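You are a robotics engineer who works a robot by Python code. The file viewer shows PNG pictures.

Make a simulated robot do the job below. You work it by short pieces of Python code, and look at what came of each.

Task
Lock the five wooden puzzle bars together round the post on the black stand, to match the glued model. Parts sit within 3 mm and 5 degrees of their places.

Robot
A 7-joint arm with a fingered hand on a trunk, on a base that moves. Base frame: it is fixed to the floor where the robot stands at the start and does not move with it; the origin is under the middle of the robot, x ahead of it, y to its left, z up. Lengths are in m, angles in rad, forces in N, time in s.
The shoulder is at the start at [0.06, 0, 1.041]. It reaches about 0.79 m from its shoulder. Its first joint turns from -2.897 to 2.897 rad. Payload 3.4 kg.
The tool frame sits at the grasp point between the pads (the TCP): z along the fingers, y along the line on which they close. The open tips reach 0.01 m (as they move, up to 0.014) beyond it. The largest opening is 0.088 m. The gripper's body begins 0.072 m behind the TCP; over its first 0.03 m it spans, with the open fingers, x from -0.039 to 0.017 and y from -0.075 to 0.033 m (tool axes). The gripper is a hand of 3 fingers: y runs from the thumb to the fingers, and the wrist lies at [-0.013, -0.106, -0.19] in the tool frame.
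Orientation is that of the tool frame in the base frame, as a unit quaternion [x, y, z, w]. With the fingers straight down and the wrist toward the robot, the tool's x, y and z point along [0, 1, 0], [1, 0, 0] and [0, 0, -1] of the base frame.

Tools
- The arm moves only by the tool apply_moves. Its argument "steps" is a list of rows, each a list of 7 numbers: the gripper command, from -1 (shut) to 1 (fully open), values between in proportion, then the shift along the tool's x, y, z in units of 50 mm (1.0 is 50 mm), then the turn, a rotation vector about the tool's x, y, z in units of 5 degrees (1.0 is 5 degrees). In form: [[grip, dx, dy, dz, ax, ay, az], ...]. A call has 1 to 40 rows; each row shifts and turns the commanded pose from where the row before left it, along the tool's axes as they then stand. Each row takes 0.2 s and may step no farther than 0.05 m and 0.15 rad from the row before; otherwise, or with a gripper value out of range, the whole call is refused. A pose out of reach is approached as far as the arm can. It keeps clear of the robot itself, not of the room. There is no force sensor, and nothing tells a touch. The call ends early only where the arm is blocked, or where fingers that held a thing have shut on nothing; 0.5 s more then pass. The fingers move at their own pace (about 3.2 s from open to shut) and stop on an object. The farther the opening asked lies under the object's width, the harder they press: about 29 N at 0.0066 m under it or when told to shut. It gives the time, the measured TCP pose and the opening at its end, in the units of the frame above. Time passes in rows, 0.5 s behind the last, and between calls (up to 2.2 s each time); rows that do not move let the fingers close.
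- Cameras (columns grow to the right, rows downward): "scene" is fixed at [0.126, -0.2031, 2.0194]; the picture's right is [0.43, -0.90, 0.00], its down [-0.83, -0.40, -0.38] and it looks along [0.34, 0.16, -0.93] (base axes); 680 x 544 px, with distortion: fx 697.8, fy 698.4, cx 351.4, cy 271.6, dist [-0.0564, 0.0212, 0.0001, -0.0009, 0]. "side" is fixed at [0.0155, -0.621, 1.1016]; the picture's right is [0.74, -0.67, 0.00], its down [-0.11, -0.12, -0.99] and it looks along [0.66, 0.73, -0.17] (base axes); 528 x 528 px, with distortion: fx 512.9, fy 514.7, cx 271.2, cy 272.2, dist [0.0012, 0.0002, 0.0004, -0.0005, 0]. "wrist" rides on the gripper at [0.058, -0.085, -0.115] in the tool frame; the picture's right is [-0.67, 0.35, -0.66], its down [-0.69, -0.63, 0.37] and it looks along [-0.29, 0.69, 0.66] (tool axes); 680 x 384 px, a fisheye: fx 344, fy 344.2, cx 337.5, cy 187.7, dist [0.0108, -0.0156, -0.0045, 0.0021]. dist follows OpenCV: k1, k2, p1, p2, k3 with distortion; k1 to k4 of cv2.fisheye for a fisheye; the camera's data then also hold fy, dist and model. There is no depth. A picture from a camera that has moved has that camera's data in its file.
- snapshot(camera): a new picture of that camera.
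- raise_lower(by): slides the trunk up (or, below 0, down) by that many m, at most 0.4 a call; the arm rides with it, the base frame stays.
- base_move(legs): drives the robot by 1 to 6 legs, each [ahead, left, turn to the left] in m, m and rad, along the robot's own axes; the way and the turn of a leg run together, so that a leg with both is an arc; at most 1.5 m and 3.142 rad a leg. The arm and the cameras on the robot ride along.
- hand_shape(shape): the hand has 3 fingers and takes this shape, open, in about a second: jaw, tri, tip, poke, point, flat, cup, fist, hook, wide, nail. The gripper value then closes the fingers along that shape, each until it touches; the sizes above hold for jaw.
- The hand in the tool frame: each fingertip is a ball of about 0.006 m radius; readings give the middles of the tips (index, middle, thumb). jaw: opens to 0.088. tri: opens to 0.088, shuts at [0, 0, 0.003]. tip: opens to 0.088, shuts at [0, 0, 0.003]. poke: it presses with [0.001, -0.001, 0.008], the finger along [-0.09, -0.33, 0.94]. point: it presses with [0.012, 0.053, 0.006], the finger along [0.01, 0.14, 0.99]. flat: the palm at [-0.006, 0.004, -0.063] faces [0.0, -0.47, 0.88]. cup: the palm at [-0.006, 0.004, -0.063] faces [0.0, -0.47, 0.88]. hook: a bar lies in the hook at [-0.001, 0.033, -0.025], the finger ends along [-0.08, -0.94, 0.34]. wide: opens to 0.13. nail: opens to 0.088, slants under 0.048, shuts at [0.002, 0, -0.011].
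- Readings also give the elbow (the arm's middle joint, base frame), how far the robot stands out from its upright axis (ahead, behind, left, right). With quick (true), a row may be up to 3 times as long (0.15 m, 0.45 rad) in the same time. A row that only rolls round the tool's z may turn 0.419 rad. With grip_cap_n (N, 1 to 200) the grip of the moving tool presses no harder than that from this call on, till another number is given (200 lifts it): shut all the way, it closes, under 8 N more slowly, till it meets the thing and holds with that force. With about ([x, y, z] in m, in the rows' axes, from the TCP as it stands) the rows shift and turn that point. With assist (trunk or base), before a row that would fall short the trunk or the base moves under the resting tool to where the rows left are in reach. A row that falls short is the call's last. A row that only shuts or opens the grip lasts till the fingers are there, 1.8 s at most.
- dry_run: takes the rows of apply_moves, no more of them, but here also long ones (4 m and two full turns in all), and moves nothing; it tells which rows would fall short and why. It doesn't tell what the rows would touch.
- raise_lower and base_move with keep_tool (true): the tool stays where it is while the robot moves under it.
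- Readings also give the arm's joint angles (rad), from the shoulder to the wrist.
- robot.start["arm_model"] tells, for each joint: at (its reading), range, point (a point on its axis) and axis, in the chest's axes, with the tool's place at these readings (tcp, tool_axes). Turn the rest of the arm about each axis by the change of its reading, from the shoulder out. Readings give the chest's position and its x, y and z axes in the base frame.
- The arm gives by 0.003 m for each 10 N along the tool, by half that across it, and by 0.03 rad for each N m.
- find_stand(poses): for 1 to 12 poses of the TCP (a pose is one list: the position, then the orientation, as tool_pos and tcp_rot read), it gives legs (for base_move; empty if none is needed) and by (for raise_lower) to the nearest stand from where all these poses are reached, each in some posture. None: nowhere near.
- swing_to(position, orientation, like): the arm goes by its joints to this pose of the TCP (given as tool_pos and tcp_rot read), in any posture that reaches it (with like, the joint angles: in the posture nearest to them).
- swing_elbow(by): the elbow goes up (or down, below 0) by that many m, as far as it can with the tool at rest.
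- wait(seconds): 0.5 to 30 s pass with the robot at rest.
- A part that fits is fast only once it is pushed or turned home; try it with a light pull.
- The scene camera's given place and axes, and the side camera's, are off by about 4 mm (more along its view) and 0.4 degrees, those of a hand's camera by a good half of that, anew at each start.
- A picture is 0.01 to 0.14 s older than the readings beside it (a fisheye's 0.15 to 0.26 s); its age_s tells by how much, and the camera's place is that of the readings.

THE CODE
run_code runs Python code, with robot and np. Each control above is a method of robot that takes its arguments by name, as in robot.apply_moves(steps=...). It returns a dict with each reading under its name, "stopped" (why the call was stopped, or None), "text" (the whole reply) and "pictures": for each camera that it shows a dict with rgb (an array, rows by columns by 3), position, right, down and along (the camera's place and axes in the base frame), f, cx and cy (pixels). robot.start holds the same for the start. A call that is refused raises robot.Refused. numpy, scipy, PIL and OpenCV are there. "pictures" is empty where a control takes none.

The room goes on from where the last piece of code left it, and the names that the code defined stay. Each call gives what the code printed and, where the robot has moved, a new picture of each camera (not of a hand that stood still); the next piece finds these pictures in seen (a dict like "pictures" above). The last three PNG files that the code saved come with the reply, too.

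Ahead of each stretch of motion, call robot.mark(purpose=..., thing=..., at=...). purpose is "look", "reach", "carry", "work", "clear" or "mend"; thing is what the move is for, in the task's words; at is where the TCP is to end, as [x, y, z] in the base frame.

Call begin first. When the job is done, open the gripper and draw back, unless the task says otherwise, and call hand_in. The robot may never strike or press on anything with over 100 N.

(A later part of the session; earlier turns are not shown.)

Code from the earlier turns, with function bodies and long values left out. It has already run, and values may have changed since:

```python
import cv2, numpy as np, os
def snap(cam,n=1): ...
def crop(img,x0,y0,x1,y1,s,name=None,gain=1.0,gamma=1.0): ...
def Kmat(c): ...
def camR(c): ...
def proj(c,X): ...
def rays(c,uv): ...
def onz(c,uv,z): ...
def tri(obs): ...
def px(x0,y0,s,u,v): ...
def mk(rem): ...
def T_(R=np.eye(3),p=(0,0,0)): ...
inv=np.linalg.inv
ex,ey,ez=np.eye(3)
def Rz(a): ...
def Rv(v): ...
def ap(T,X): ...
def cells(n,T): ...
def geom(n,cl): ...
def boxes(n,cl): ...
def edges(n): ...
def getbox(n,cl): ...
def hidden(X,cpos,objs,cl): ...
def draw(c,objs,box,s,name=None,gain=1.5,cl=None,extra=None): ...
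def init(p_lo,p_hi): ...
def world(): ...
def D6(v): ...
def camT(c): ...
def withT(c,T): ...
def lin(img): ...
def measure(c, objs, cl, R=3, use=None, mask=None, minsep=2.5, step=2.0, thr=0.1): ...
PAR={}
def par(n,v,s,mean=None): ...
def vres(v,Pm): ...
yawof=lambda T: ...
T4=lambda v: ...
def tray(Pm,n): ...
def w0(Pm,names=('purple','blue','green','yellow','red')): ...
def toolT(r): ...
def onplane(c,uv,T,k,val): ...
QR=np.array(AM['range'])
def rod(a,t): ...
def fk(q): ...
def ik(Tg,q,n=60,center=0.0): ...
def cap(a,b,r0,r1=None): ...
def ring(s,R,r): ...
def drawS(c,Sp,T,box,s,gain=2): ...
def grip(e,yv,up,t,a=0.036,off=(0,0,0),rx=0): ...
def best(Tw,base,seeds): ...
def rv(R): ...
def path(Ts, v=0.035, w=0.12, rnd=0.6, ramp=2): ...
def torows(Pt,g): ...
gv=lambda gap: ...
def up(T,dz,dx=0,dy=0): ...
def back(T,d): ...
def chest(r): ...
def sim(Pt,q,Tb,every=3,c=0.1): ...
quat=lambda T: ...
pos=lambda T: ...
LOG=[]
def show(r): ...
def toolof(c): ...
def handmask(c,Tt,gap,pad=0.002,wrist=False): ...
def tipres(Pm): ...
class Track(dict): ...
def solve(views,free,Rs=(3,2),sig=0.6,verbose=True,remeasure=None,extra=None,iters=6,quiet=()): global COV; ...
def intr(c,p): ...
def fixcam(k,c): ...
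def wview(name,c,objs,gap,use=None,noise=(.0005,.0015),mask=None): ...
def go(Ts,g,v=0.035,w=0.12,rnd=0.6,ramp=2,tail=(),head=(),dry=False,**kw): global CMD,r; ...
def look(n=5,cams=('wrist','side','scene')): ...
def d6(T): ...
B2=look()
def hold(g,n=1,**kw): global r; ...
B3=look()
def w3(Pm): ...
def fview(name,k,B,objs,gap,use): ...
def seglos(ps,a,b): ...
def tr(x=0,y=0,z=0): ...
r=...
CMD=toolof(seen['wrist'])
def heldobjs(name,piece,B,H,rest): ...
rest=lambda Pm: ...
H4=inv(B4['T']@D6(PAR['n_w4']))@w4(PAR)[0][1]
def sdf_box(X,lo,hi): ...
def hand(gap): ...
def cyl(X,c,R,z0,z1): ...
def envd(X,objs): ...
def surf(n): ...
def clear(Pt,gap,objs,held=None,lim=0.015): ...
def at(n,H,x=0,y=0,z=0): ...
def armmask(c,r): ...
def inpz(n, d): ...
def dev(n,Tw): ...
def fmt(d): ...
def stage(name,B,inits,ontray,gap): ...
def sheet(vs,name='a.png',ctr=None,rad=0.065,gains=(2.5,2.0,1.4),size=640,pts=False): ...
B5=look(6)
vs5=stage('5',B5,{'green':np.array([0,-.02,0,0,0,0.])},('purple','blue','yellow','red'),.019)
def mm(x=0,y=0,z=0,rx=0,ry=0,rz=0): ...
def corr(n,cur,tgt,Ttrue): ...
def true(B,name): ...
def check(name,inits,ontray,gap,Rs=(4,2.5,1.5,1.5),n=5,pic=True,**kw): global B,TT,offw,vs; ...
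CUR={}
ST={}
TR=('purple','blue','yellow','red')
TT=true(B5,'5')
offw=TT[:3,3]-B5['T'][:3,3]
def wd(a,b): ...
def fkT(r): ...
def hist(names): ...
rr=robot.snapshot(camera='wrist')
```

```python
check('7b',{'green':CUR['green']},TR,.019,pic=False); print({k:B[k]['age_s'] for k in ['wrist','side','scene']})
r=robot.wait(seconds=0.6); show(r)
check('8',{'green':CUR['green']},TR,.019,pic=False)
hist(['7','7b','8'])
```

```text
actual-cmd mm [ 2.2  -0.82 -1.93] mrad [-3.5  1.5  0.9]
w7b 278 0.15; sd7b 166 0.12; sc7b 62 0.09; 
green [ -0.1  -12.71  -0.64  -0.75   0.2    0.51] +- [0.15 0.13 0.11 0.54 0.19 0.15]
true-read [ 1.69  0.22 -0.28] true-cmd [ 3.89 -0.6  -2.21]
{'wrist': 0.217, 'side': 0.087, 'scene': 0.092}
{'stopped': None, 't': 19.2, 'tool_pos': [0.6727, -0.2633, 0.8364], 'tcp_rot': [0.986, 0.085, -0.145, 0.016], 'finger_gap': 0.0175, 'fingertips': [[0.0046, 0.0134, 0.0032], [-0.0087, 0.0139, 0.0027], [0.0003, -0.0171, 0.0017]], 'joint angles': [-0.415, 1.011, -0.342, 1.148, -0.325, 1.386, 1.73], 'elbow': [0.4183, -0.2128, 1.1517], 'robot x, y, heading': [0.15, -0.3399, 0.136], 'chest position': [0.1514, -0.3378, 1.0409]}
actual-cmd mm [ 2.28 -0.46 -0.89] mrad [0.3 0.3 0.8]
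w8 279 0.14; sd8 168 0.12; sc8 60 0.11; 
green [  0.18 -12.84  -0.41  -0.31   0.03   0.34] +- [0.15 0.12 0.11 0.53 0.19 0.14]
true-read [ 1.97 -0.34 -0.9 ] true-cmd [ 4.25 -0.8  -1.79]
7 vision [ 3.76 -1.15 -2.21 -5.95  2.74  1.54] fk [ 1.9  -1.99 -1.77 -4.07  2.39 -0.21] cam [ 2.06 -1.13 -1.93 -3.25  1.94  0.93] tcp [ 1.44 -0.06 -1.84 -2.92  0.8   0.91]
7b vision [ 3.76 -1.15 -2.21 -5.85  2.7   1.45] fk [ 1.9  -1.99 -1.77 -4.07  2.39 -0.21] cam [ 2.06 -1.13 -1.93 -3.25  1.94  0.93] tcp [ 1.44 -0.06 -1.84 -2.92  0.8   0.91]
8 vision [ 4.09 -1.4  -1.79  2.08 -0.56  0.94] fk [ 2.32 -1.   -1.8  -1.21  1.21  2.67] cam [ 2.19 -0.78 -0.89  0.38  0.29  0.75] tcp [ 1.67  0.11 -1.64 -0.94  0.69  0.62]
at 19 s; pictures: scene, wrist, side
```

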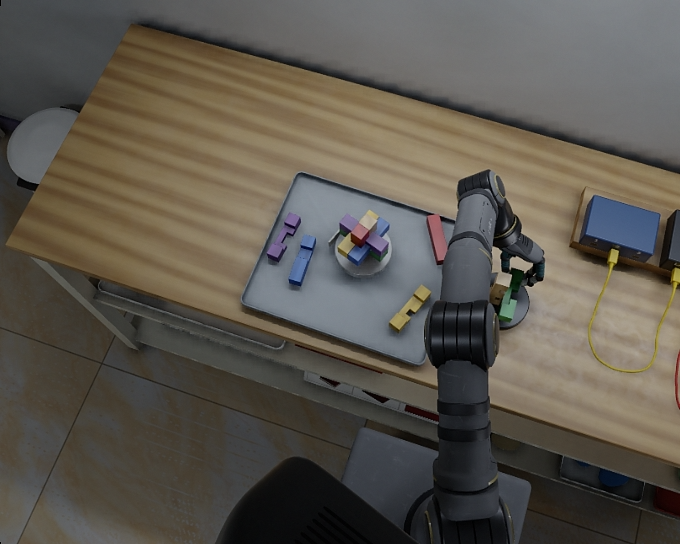

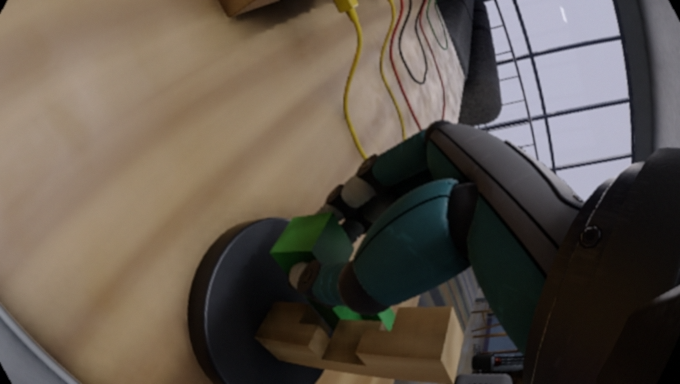

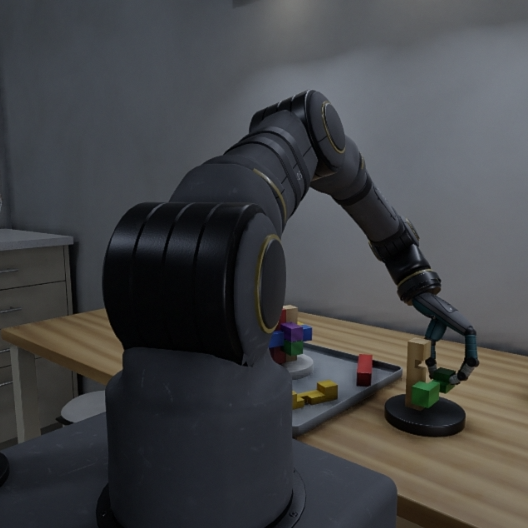

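```python
def shift(x=0,y=0,z=0,T=None):
    return T_(np.eye(3),T4(PAR['PZ'])[:3,:3]@np.array([x,y,z])/1000.)@(CMD if T is None else T)
go([shift(-.2,0,.6)],-1,v=.003,ramp=0,tail=[-1,-1,-1])
check('9',{'green':CUR['green']},TR,.019,pic=False); hist('9')
```

```text
{'stopped': None, 't': 20.0, 'tool_pos': [0.6717, -0.2643, 0.837], 'tcp_rot': [0.986, 0.085, -0.145, 0.016], 'finger_gap': 0.0175, 'fingertips': [[0.0046, 0.0134, 0.0032], [-0.0087, 0.0139, 0.0027], [0.0003, -0.0171, 0.0017]], 'joint angles': [-0.415, 1.007, -0.344, 1.155, -0.325, 1.384, 1.73], 'elbow': [0.4198, -0.2149, 1.1532], 'robot x, y, heading': [0.15, -0.3399, 0.136], 'chest position': [0.1514, -0.3378, 1.0409]}
actual-cmd mm [ 1.53 -1.7  -1.59] mrad [-1.7  1.7  0.5]
w9 286 0.15; sd9 164 0.14; sc9 62 0.13; 
green [ -0.36 -13.41   0.11  -0.36  -0.02   0.31] +- [0.15 0.13 0.12 0.54 0.19 0.15]
true-read [ 2.49  0.32 -0.2 ] true-cmd [ 4.02 -1.38 -1.79]
9 vision [ 3.78 -1.94 -1.79  0.79  0.57  0.13] fk [ 1.57 -2.35 -1.98 -1.95  1.87  0.67] cam [ 1.27 -1.9  -1.59 -1.4   1.91  0.53] tcp [ 0.73 -0.74 -1.64 -0.94  0.69  0.62]
at 20 s; pictures: scene, wrist, side
```

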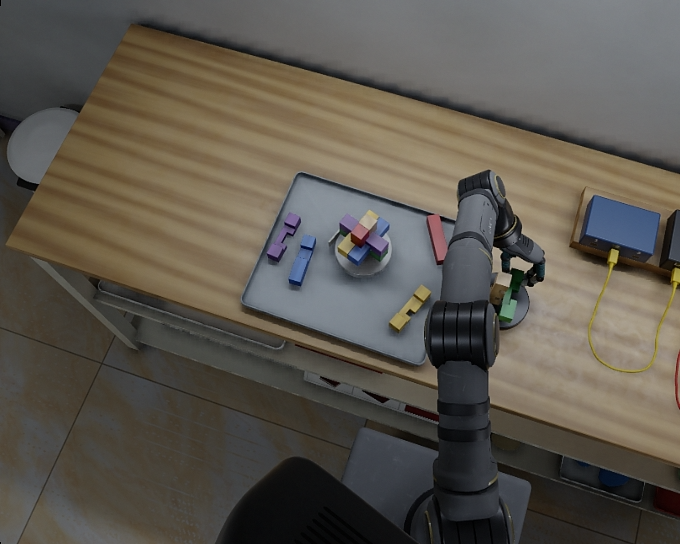

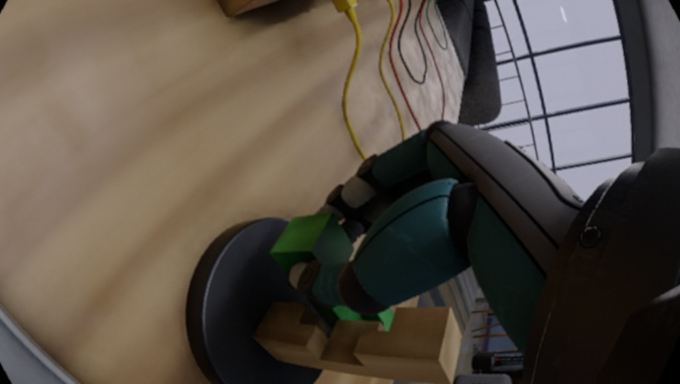

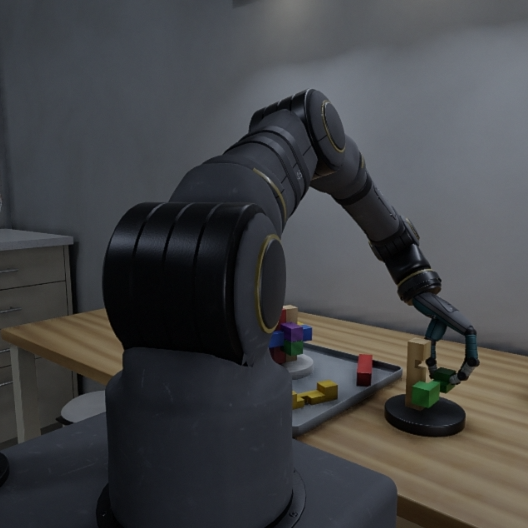

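```python
robot.mark(purpose='work',thing='green puzzle bar',at=pos(shift(0,13.4,0)))
go([shift(0,4.5,0.05)],-1,v=.0015,ramp=0,tail=[-1,-1])
check('10',{'green':CUR['green']+mm(0,4,0)},TR,.019,pic=False); hist(['10'])
```

```text
{'stopped': None, 't': 21.3, 'tool_pos': [0.6704, -0.2593, 0.8371], 'tcp_rot': [0.986, 0.085, -0.145, 0.016], 'finger_gap': 0.0175, 'fingertips': [[0.0046, 0.0134, 0.0032], [-0.0087, 0.0139, 0.0027], [0.0003, -0.0171, 0.0017]], 'joint angles': [-0.422, 1.011, -0.34, 1.145, -0.321, 1.395, 1.737], 'elbow': [0.4185, -0.2135, 1.1511], 'robot x, y, heading': [0.15, -0.3399, 0.136], 'chest position': [0.1514, -0.3378, 1.0409]}
actual-cmd mm [ 2.83 -0.69 -0.99] mrad [-2.1  0.5  2. ]
w10 257 0.15; sd10 160 0.14; sc10 63 0.16; 
green [ 0.04 -8.14  0.51 -0.2  -0.27  0.12] +- [0.15 0.13 0.12 0.54 0.19 0.14]
true-read [ 1.46 -0.14 -0.37] true-cmd [ 4.29 -0.83 -1.37]
10 vision [ 4.13 -1.44 -1.37  0.89  0.83  1.22] fk [ 1.49 -0.76 -1.89 -0.22  1.93 -0.52] cam [ 2.7  -1.09 -0.99 -1.97  0.74  1.97] tcp [ 0.16 -0.1  -1.59 -0.94  0.69  0.62]
at 21 s; pictures: scene, wrist, side
```

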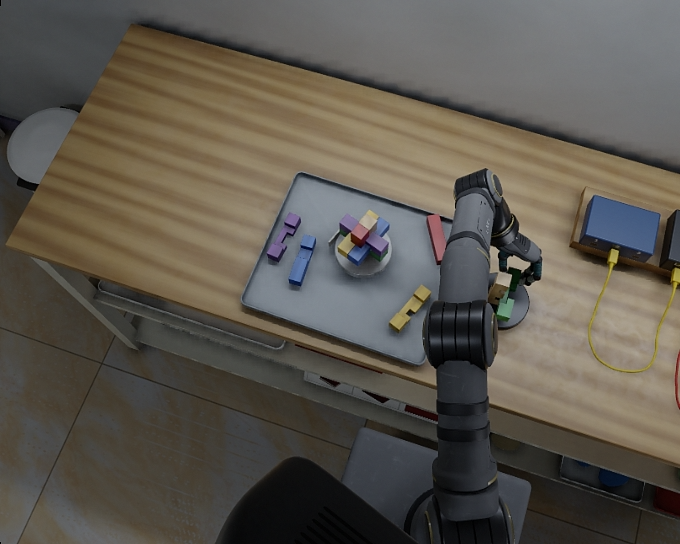

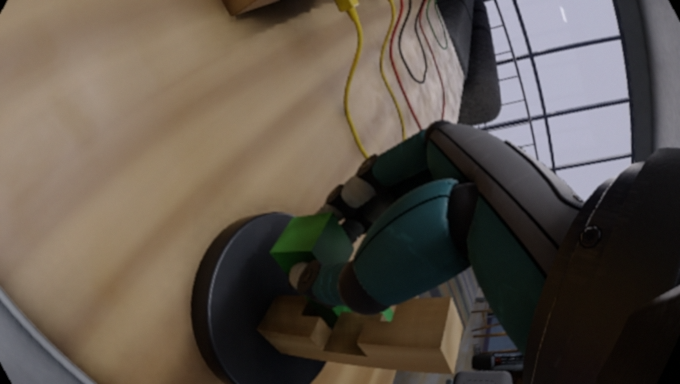

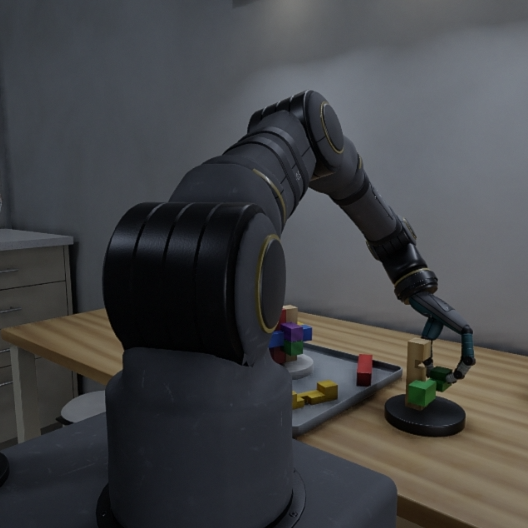

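```python
go([shift(-.2,8.4,-0.75)],-1,v=.003,ramp=1,tail=[-1,-1])
check('11',{'green':mm(-.2,.3,-.3)},TR,.019); hist(['11'])
```

```text
{'stopped': None, 't': 22.6, 'tool_pos': [0.6702, -0.2519, 0.8362], 'tcp_rot': [0.986, 0.085, -0.145, 0.016], 'finger_gap': 0.0175, 'fingertips': [[0.0046, 0.0134, 0.0032], [-0.0087, 0.0139, 0.0027], [0.0003, -0.0171, 0.0017]], 'joint angles': [-0.435, 1.018, -0.337, 1.133, -0.318, 1.407, 1.745], 'elbow': [0.4201, -0.2115, 1.15], 'robot x, y, heading': [0.15, -0.3399, 0.136], 'chest position': [0.1514, -0.3377, 1.0409]}
actual-cmd mm [ 1.96  0.29 -1.48] mrad [0.9 1.2 2. ]
w11 213 0.16; sd11 131 0.14; sc11 57 0.15; 
green [-0.23 -0.17  0.18 -0.25 -0.15  0.12] +- [0.16 0.11 0.12 0.48 0.18 0.14]
true-read [ 2.38 -1.47  0.57] true-cmd [ 4.34 -1.18 -0.92]
11 vision [ 4.13 -1.78 -0.92  2.08  0.29  0.18] fk [ 1.51 -0.79 -1.55 -1.45  2.71  3.55] cam [ 1.99  0.01 -1.48  1.09  1.09  2.05] tcp [ 1.22 -1.15 -1.74 -0.94  0.69  0.62]
at 23 s; pictures: scene, wrist, side, a.png
```

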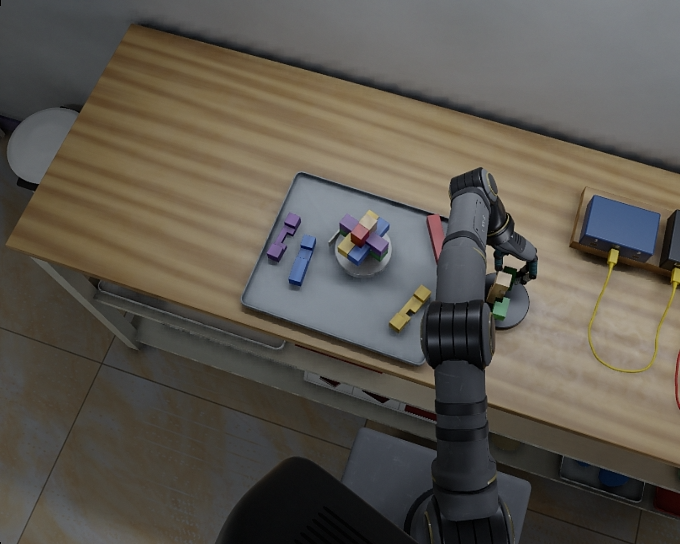

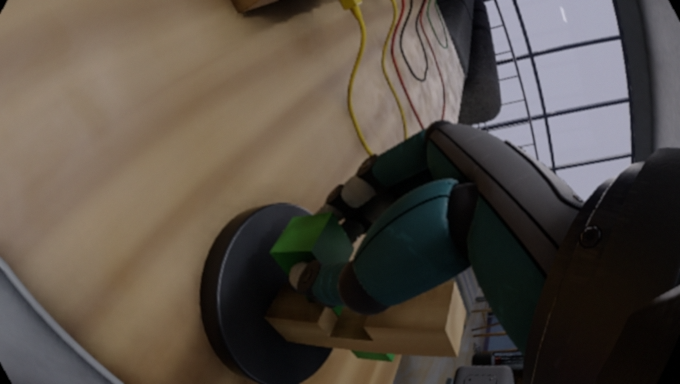

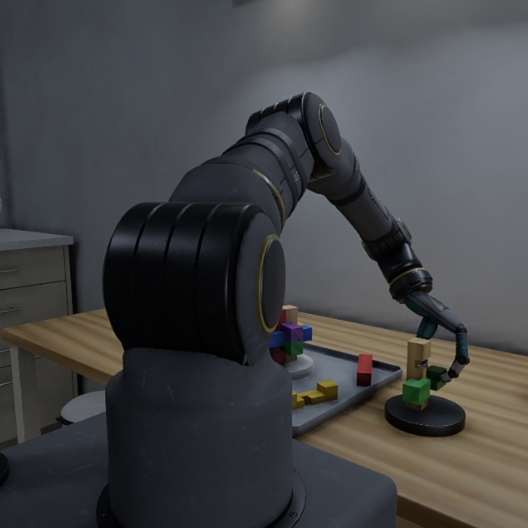

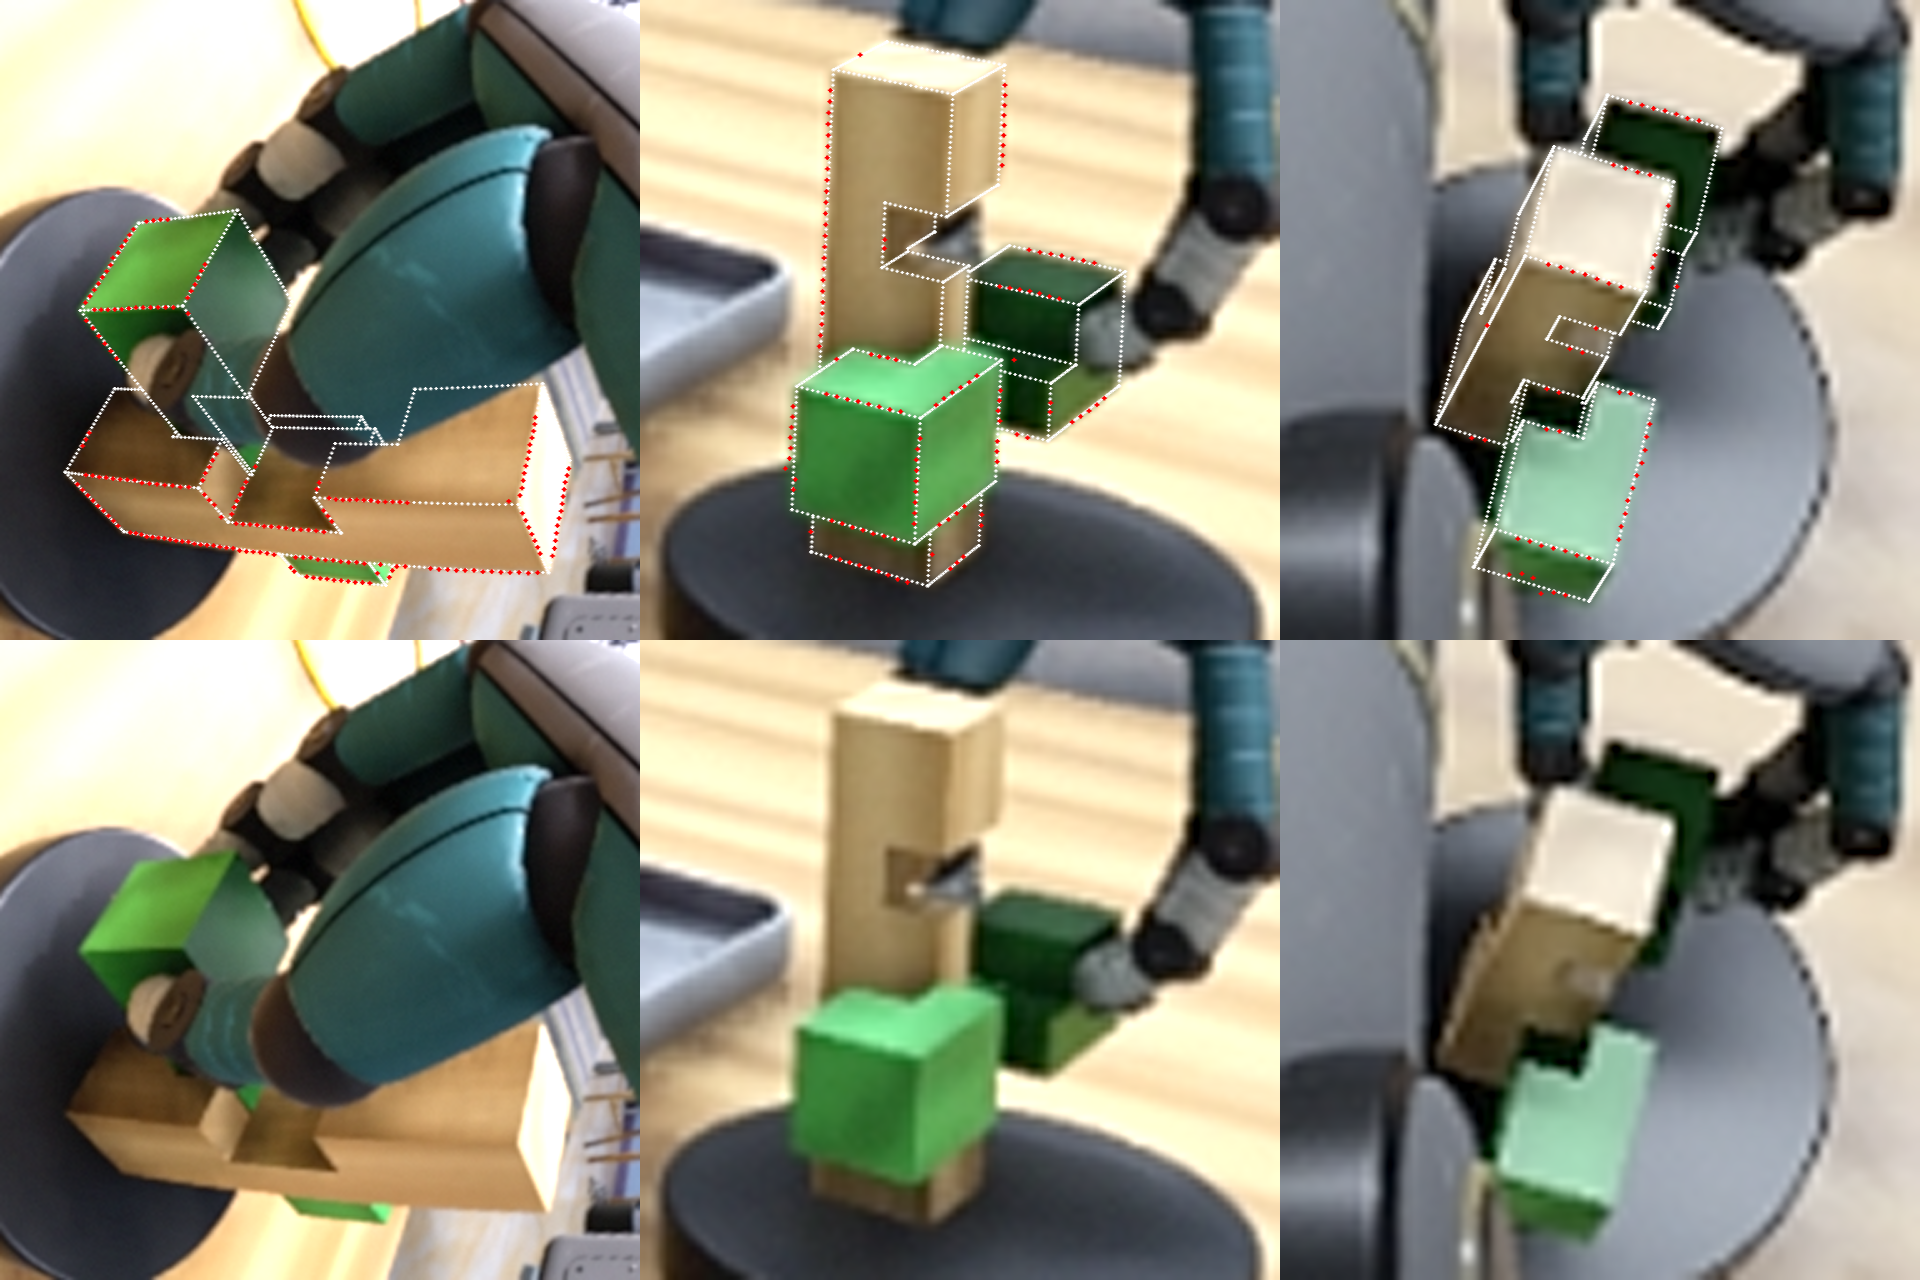

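```python
go([shift(0,0.7,-0.45)],-1,v=.003,ramp=0,tail=[-1,-1,-1])
check('12',{'green':mm(-.2,.4,-.1)},TR,.019,pic=False); hist(['12'])
```

```text
{'stopped': None, 't': 23.5, 'tool_pos': [0.6702, -0.2514, 0.8357], 'tcp_rot': [0.986, 0.085, -0.145, 0.016], 'finger_gap': 0.0176, 'fingertips': [[0.0046, 0.0134, 0.0032], [-0.0087, 0.0139, 0.0027], [0.0003, -0.0171, 0.0017]], 'joint angles': [-0.435, 1.019, -0.337, 1.131, -0.318, 1.408, 1.747], 'elbow': [0.4153, -0.2097, 1.1499], 'robot x, y, heading': [0.15, -0.3399, 0.136], 'chest position': [0.1514, -0.3378, 1.0409]}
actual-cmd mm [ 2.08  0.06 -1.5 ] mrad [0.8 1.4 2.4]
w12 212 0.15; sd12 132 0.14; sc12 54 0.16; 
green [-0.37  0.21  0.04 -0.2   0.3   0.58] +- [0.16 0.11 0.12 0.48 0.18 0.14]
true-read [ 2.2  -1.14  0.68] true-cmd [ 4.27 -1.08 -0.83]
12 vision [ 4.07 -1.68 -0.83  1.82  0.97  1.38] fk [ 1.8  -1.44 -1.04 -2.09  1.29  2.07] cam [ 2.06 -0.23 -1.5   0.97  1.32  2.36] tcp [ 1.29 -1.35 -1.79 -0.94  0.69  0.62]
at 24 s; pictures: scene, wrist, side
```

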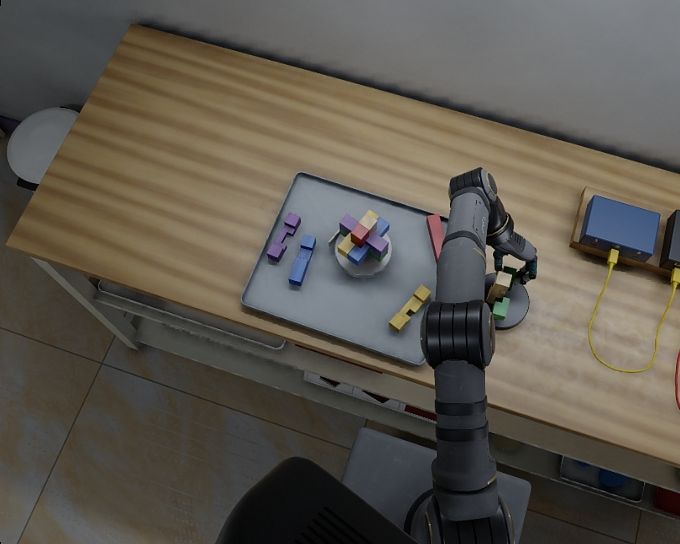

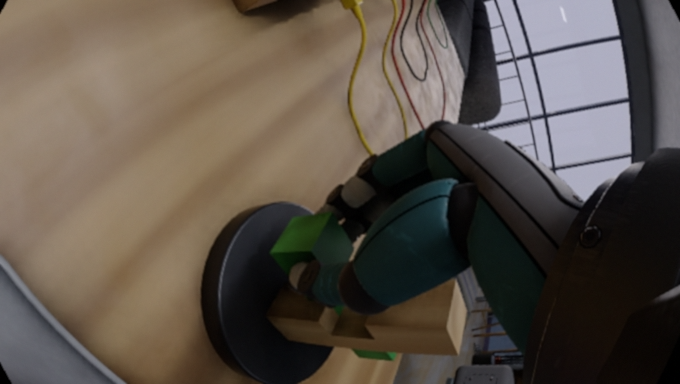

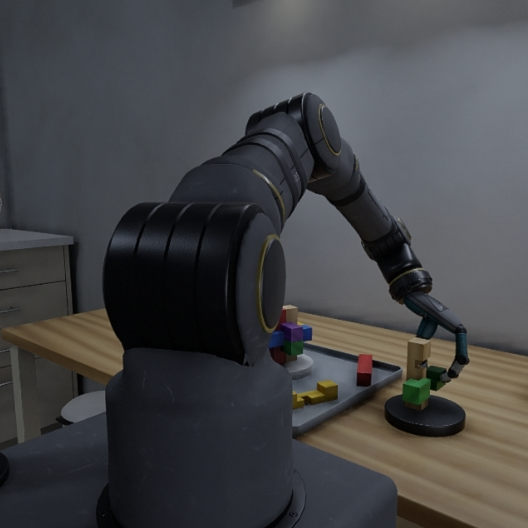

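```python
robot.mark(purpose='clear',thing='green puzzle bar',at=pos(CMD))
hold(-1,3,grip_cap_n=3)
check('13',{'green':CUR['green']},TR,.021,pic=False); hist(['13'])
```

```text
{'stopped': None, 't': 24.8, 'tool_pos': [0.6702, -0.2514, 0.8358], 'tcp_rot': [0.986, 0.085, -0.145, 0.016], 'finger_gap': 0.0196, 'fingertips': [[0.0047, 0.0154, 0.0029], [-0.0088, 0.0154, 0.0028], [0.0011, -0.0182, 0.0014]], 'joint angles': [-0.435, 1.019, -0.337, 1.131, -0.318, 1.408, 1.747], 'elbow': [0.4153, -0.2097, 1.1499], 'robot x, y, heading': [0.15, -0.3399, 0.136], 'chest position': [0.1514, -0.3378, 1.0409]}
actual-cmd mm [ 2.08  0.06 -1.4 ] mrad [0.8 1.5 2.5]
w13 208 0.15; sd13 129 0.14; sc13 59 0.16; 
green [ 0.25  0.25 -0.25 -0.5   0.29  0.46] +- [0.16 0.11 0.12 0.46 0.18 0.14]
true-read [ 2.18 -1.16  0.6 ] true-cmd [ 4.26 -1.1  -0.8 ]
13 vision [ 4.06 -1.7  -0.8   2.09  0.66  1.06] fk [ 1.8  -1.44 -1.04 -2.09  1.29  2.07] cam [ 2.07 -0.24 -1.4   1.04  1.41  2.53] tcp [ 1.29 -1.35 -1.69 -0.94  0.69  0.62]
at 25 s; pictures: scene, wrist, side
```

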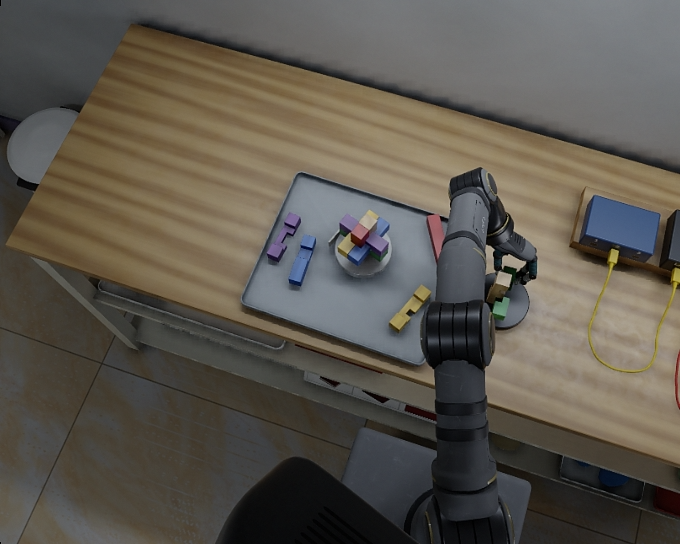

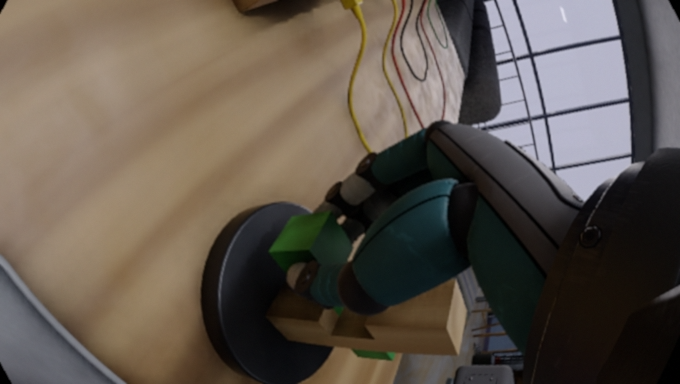

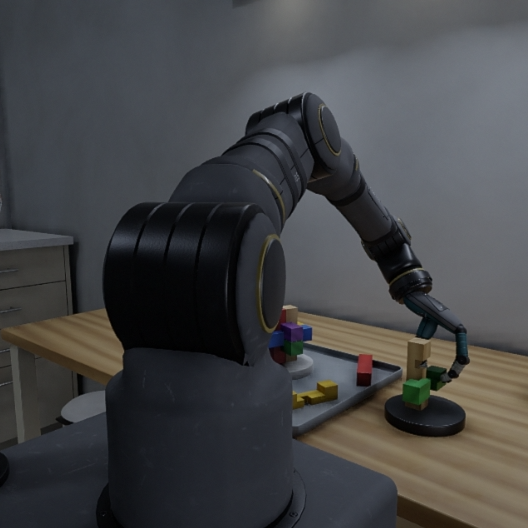

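```python
go([shift(-0.7,0,0)],-1,v=.003,ramp=0,tail=[-1,gv(.036),gv(.036)])
check('14',{'green':mm(-.3,.2,-.4)},TR,.036); hist(['14'])
```

```text
{'stopped': None, 't': 26.7, 'tool_pos': [0.6688, -0.2504, 0.8372], 'tcp_rot': [0.986, 0.085, -0.145, 0.016], 'finger_gap': 0.0331, 'fingertips': [[0.0061, 0.0232, 0.0026], [-0.0091, 0.0243, 0.004], [0.0003, -0.0244, 0.0025]], 'joint angles': [-0.435, 1.019, -0.337, 1.131, -0.318, 1.408, 1.747], 'elbow': [0.4153, -0.2097, 1.1499], 'robot x, y, heading': [0.15, -0.3399, 0.136], 'chest position': [0.1514, -0.3377, 1.0409]}
actual-cmd mm [ 1.76 -1.62 -1.22] mrad [-0.2  1.3 -1.9]
w14 207 0.15; sd14 144 0.14; sc14 64 0.15; 
green [ 0.04 -0.93 -0.46  4.41 -0.15  1.73] +- [0.18 0.11 0.12 0.38 0.16 0.13]
true-read [2.97 0.67 0.39] true-cmd [ 4.73 -0.95 -0.83]
14 vision [ 4.55 -1.62 -0.83  1.38  0.97 -0.74] fk [ 2.52 -1.36 -1.05 -2.19  1.3   2.07] cam [ 1.51 -1.86 -1.22 -0.04  1.28 -1.87] tcp [ 0.75 -0.16 -0.29 -0.94  0.69  0.62]
at 27 s; pictures: scene, wrist, side, a.png
```

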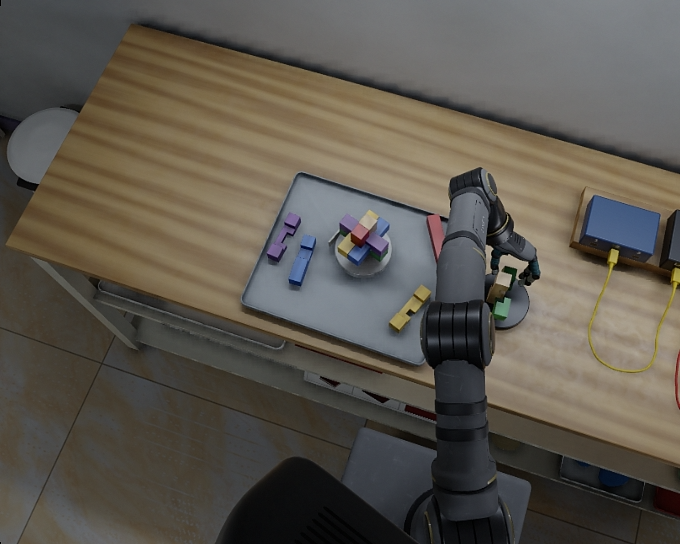

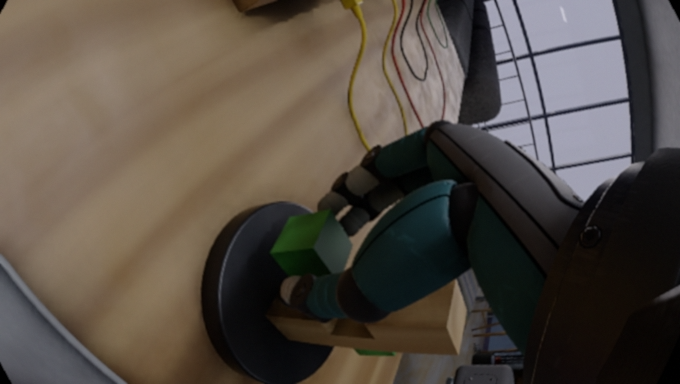

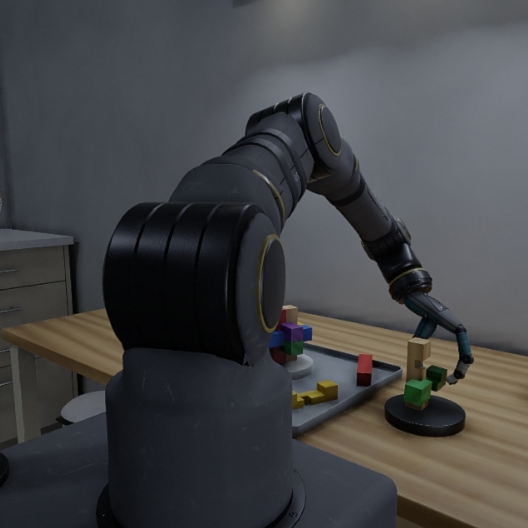

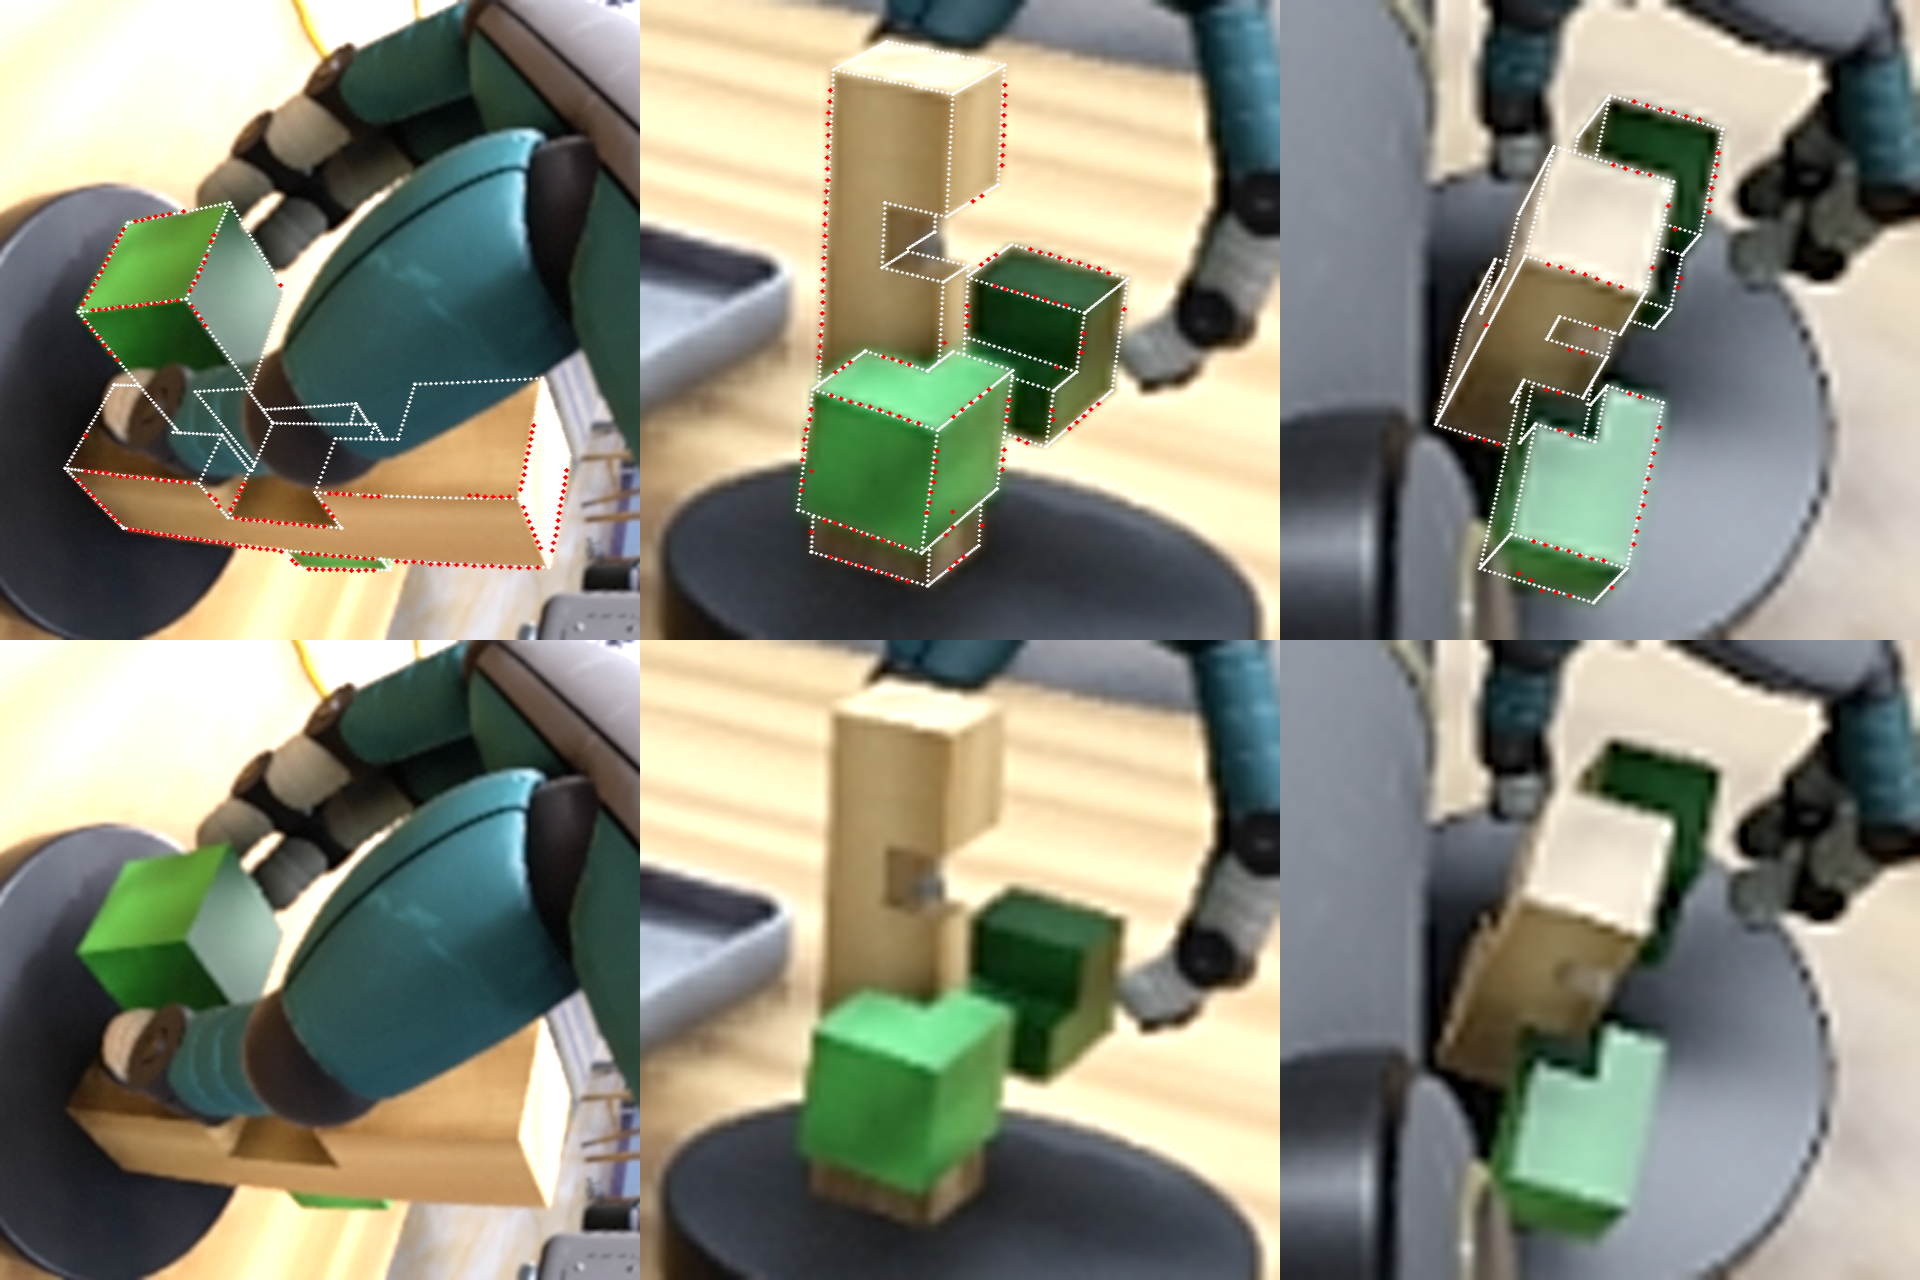

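```python
CL=0.00025
GY=grip(-1,-ey,ez,62,off=(0,0,0.001))
Ty=tray(PAR,'yellow')@GY; Tb=chest(r)
def manifold(T,q,Tb,n=14,ds=0.25):
    out=[]
    for sg in (-1,1):
        qq,e=ik(inv(Tb)@T,np.array(q,float)); last=None; L=[]
        for i in range(n):
            Tq,ps,axs=fk(qq); J=np.vstack([np.cross(axs,Tq[:3,3]-ps).T,axs.T]); nv=np.linalg.svd(J)[2][-1]
            nv*=np.sign(nv[2])*sg if last is None else np.sign(nv@last); last=nv
            q2,e=ik(inv(Tb)@T,np.clip(qq+ds*nv,QR[:,0],QR[:,1]))
            if e>1e-3 or np.linalg.norm(q2-qq)<0.05: break
            qq=q2; L.append(np.r_[qq,ap(Tb,fk(qq)[1][3])])
        out=L[::-1] if sg<0 else out+L
    return np.array(out)
print(np.round(manifold(Ty,[-0.99,1.05,0.08,1.65,-0.96,1.49,-2.23],Tb,8,.35),2))
print(np.round(manifold(Ty,[-1.7,1.6,-1.2,1.65,0.1,1.5,2.9],Tb,5,.35),2))
def now(cur=None,ontray=None):
    cur=CUR if cur is None else cur
    return [(n,T4(PAR['PZ'])@inpz(n,d)) for n,d in cur.items()]+w0(PAR,TR if ontray is None else ontray)
print('grasp'); clear([Ty],.036,now())
Pt=path([TT,up(back(TT,.05),.04),up(Ty,.13,0.02,-.02),up(Ty,.05)])
print('cart'); clear(Pt,.036,now()); sim(Pt,r['joint angles'],Tb)
print(robot.dry_run(steps=torows(Pt,gv(.036)))['text'])
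```

```text
[[-1.88  1.51 -1.02  1.69  0.2   1.13 -3.    0.13 -0.08  1.04]
 [-1.86  1.48 -1.    1.69  0.16  1.13 -2.98  0.13 -0.08  1.05]
 [-1.76  1.35 -0.86  1.69 -0.05  1.12 -2.82  0.15 -0.08  1.08]
 [-1.64  1.23 -0.71  1.69 -0.27  1.14 -2.67  0.18 -0.08  1.1 ]
 [-1.5   1.14 -0.54  1.69 -0.47  1.19 -2.53  0.21 -0.08  1.12]
 [-1.34  1.07 -0.35  1.69 -0.65  1.27 -2.4   0.25 -0.09  1.14]
 [-1.16  1.03 -0.14  1.69 -0.82  1.36 -2.3   0.28 -0.1   1.15]
 [-0.79  1.05  0.28  1.69 -1.12  1.58 -2.15  0.35 -0.13  1.14]
 [-0.62  1.12  0.49  1.69 -1.27  1.72 -2.09  0.38 -0.15  1.13]
 [-0.46  1.22  0.68  1.69 -1.43  1.87 -2.06  0.41 -0.17  1.11]
 [-0.33  1.33  0.84  1.69 -1.57  2.01 -2.05  0.43 -0.19  1.08]]
[[-2.08  2.06 -1.43  1.69  0.88  1.4   2.83  0.1  -0.13  0.91]
 [-2.06  1.99 -1.38  1.69  0.81  1.35  2.87  0.1  -0.12  0.93]]
grasp
    hand-table 3.5 mm at 0.00 [-9. 24.  3.]
    hand-floor 0.5 mm at 0.00 [-9. 24.  3.]
    hand-rim 3.0 mm at 0.00 [-15.  35. -40.]
    hand-yellow3 6.2 mm at 0.00 [-9. 24.  3.]
cart
    hand-green0 5.0 mm at 0.02 [-9. 24.  3.]
0 [-0.44  1.03 -0.35  1.11 -0.3   1.41  1.74] 0.0
3 [-0.45  0.96 -0.4   1.02 -0.29  1.55  1.65] 0.0
6 [-0.71  0.72 -0.53  1.4  -0.32  1.34  1.97] 0.0
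9 [-1.12  0.61 -0.74  1.74 -0.4   1.14  2.46] 0.0
12 [-1.61  0.78 -1.07  1.9  -0.29  1.05  2.83] 0.0
15 [-1.96  1.32 -1.35  1.91  0.18  1.11  2.89] 0.0
18 [-2.04  1.71 -1.36  1.8   0.53  1.25  2.89] 0.0
19 [-2.05  1.75 -1.36  1.78  0.58  1.27  2.89] 0.0
would fall short: row 16, 17, 18, 19 (row 16: the arm would meet the robot's body; short by 0.017 m and 0.052 rad; another posture of the arm reaches the last pose; with assist the robot looks for a place from which the rows are in reach)
fingertips at the last pose, as now bent (base frame): [[0.504, -0.13, 0.853], [0.498, -0.129, 0.839], [0.513, -0.082, 0.847]]
at 27 s; pictures: scene, wrist, side
```

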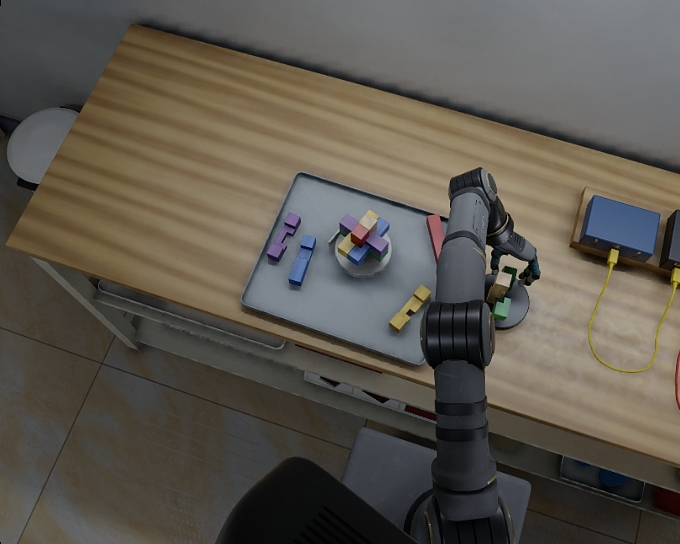

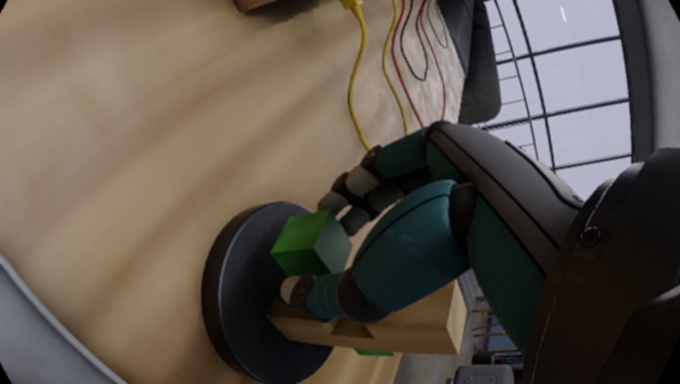

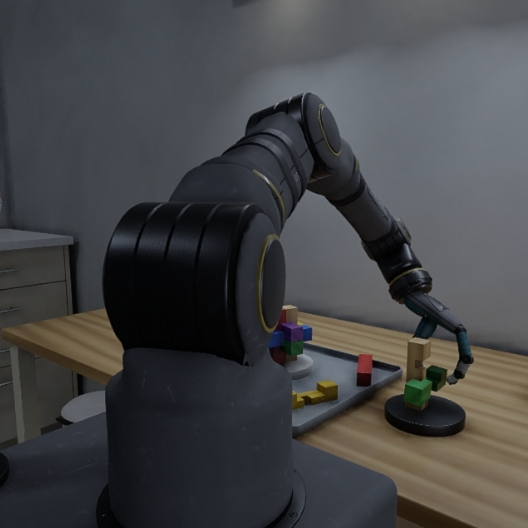

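```python
GY=grip(-1,-ey,ez,58,off=(0,0,0.0025))
Ty=tray(PAR,'yellow')@GY
def c_(T): return OFF@T      # true pose -> commanded pose
OFF=T_(np.eye(3),(CMD-TT)[:3,3])
Tup=up(back(TT,.05),.075); Tpre=up(back(Ty,.02),.045)
def jpath(Ta,qa,Tb_,qb,n=24):
    Cb=chest(r); qa,_=ik(inv(Cb)@Ta,np.array(qa,float)); qb,e=ik(inv(Cb)@Tb_,np.array(qb,float)); print(np.round(qa,2),np.round(qb,2),round(e,4))
    return [Cb@fk(qa+(qb-qa)*s)[0] for s in np.linspace(0,1,n)],qb
Pj,qy=jpath(Tup,r['joint angles'],Tpre,[-1.16,1.0,-0.14,1.69,-0.82,1.36,-2.3])
print(np.array([T[:3,3] for T in Pj[::2]])); cm=clear(Pj,.036,now(),lim=.04)
print(clear(path([TT,back(TT,.04),Tup]),.036,now()))
if cm>0.02:
    robot.mark(purpose='clear',thing='green puzzle bar',at=pos(Tup))
    go([c_(back(TT,.04)),c_(Tup)],gv(.036),v=[.015,.03],grip_cap_n=12)
    robot.mark(purpose='reach',thing='yellow puzzle bar',at=pos(Ty))
    r=robot.swing_to(position=pos(Tpre),orientation=quat(Tpre),like=list(map(float,qy))); LOG.append(r); show(r); CMD=Tpre.copy()
```

```text
[-0.4   0.92 -0.36  0.89 -0.34  1.69  1.58] [-1.17  0.81 -0.11  1.81 -0.79  1.42 -2.41] 0.0001
[[ 0.6869 -0.2486  0.9595]
 [ 0.66   -0.2279  0.9466]
 [ 0.6332 -0.2129  0.9376]
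 [ 0.6092 -0.2025  0.9322]
 [ 0.5895 -0.1949  0.9292]
 [ 0.5747 -0.1879  0.9271]
 [ 0.5643 -0.1796  0.9244]
 [ 0.5565 -0.1686  0.9195]
 [ 0.5489 -0.1545  0.9113]
 [ 0.5389 -0.1382  0.8994]
 [ 0.5245 -0.1216  0.8839]
 [ 0.5048 -0.1073  0.8661]]
    hand-post5 27.0 mm at 0.22 [ 5. 24.  2.]
    hand-yellow3 37.2 mm at 1.00 [-9. 24.  3.]
    hand-green0 5.0 mm at 0.06 [-9. 24.  3.]
0.00500800777350217
{'stopped': None, 't': 28.9, 'tool_pos': [0.6836, -0.2474, 0.9587], 'tcp_rot': [0.986, 0.085, -0.145, 0.016], 'finger_gap': 0.0331, 'fingertips': [[0.0061, 0.0232, 0.0026], [-0.0091, 0.0243, 0.004], [0.0003, -0.0244, 0.0025]], 'joint angles': [-0.414, 0.906, -0.368, 0.916, -0.339, 1.684, 1.585], 'elbow': [0.407, -0.2259, 1.1769], 'robot x, y, heading': [0.15, -0.3399, 0.136], 'chest position': [0.1514, -0.3378, 1.0409]}
{'stopped': None, 't': 33.0, 'tool_pos': [0.492, -0.1018, 0.8569], 'tcp_rot': [0.868, -0.103, 0.483, 0.058], 'finger_gap': 0.0331, 'fingertips': [[0.0061, 0.0232, 0.0026], [-0.0091, 0.0243, 0.004], [0.0003, -0.0244, 0.0025]], 'joint angles': [-1.133, 0.805, -0.082, 1.81, -0.813, 1.428, -2.395], 'elbow': [0.276, -0.1271, 1.1999], 'robot x, y, heading': [0.15, -0.3399, 0.136], 'chest position': [0.1508, -0.3374, 1.0413]}
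at 33 s; pictures: scene, wrist, side
```

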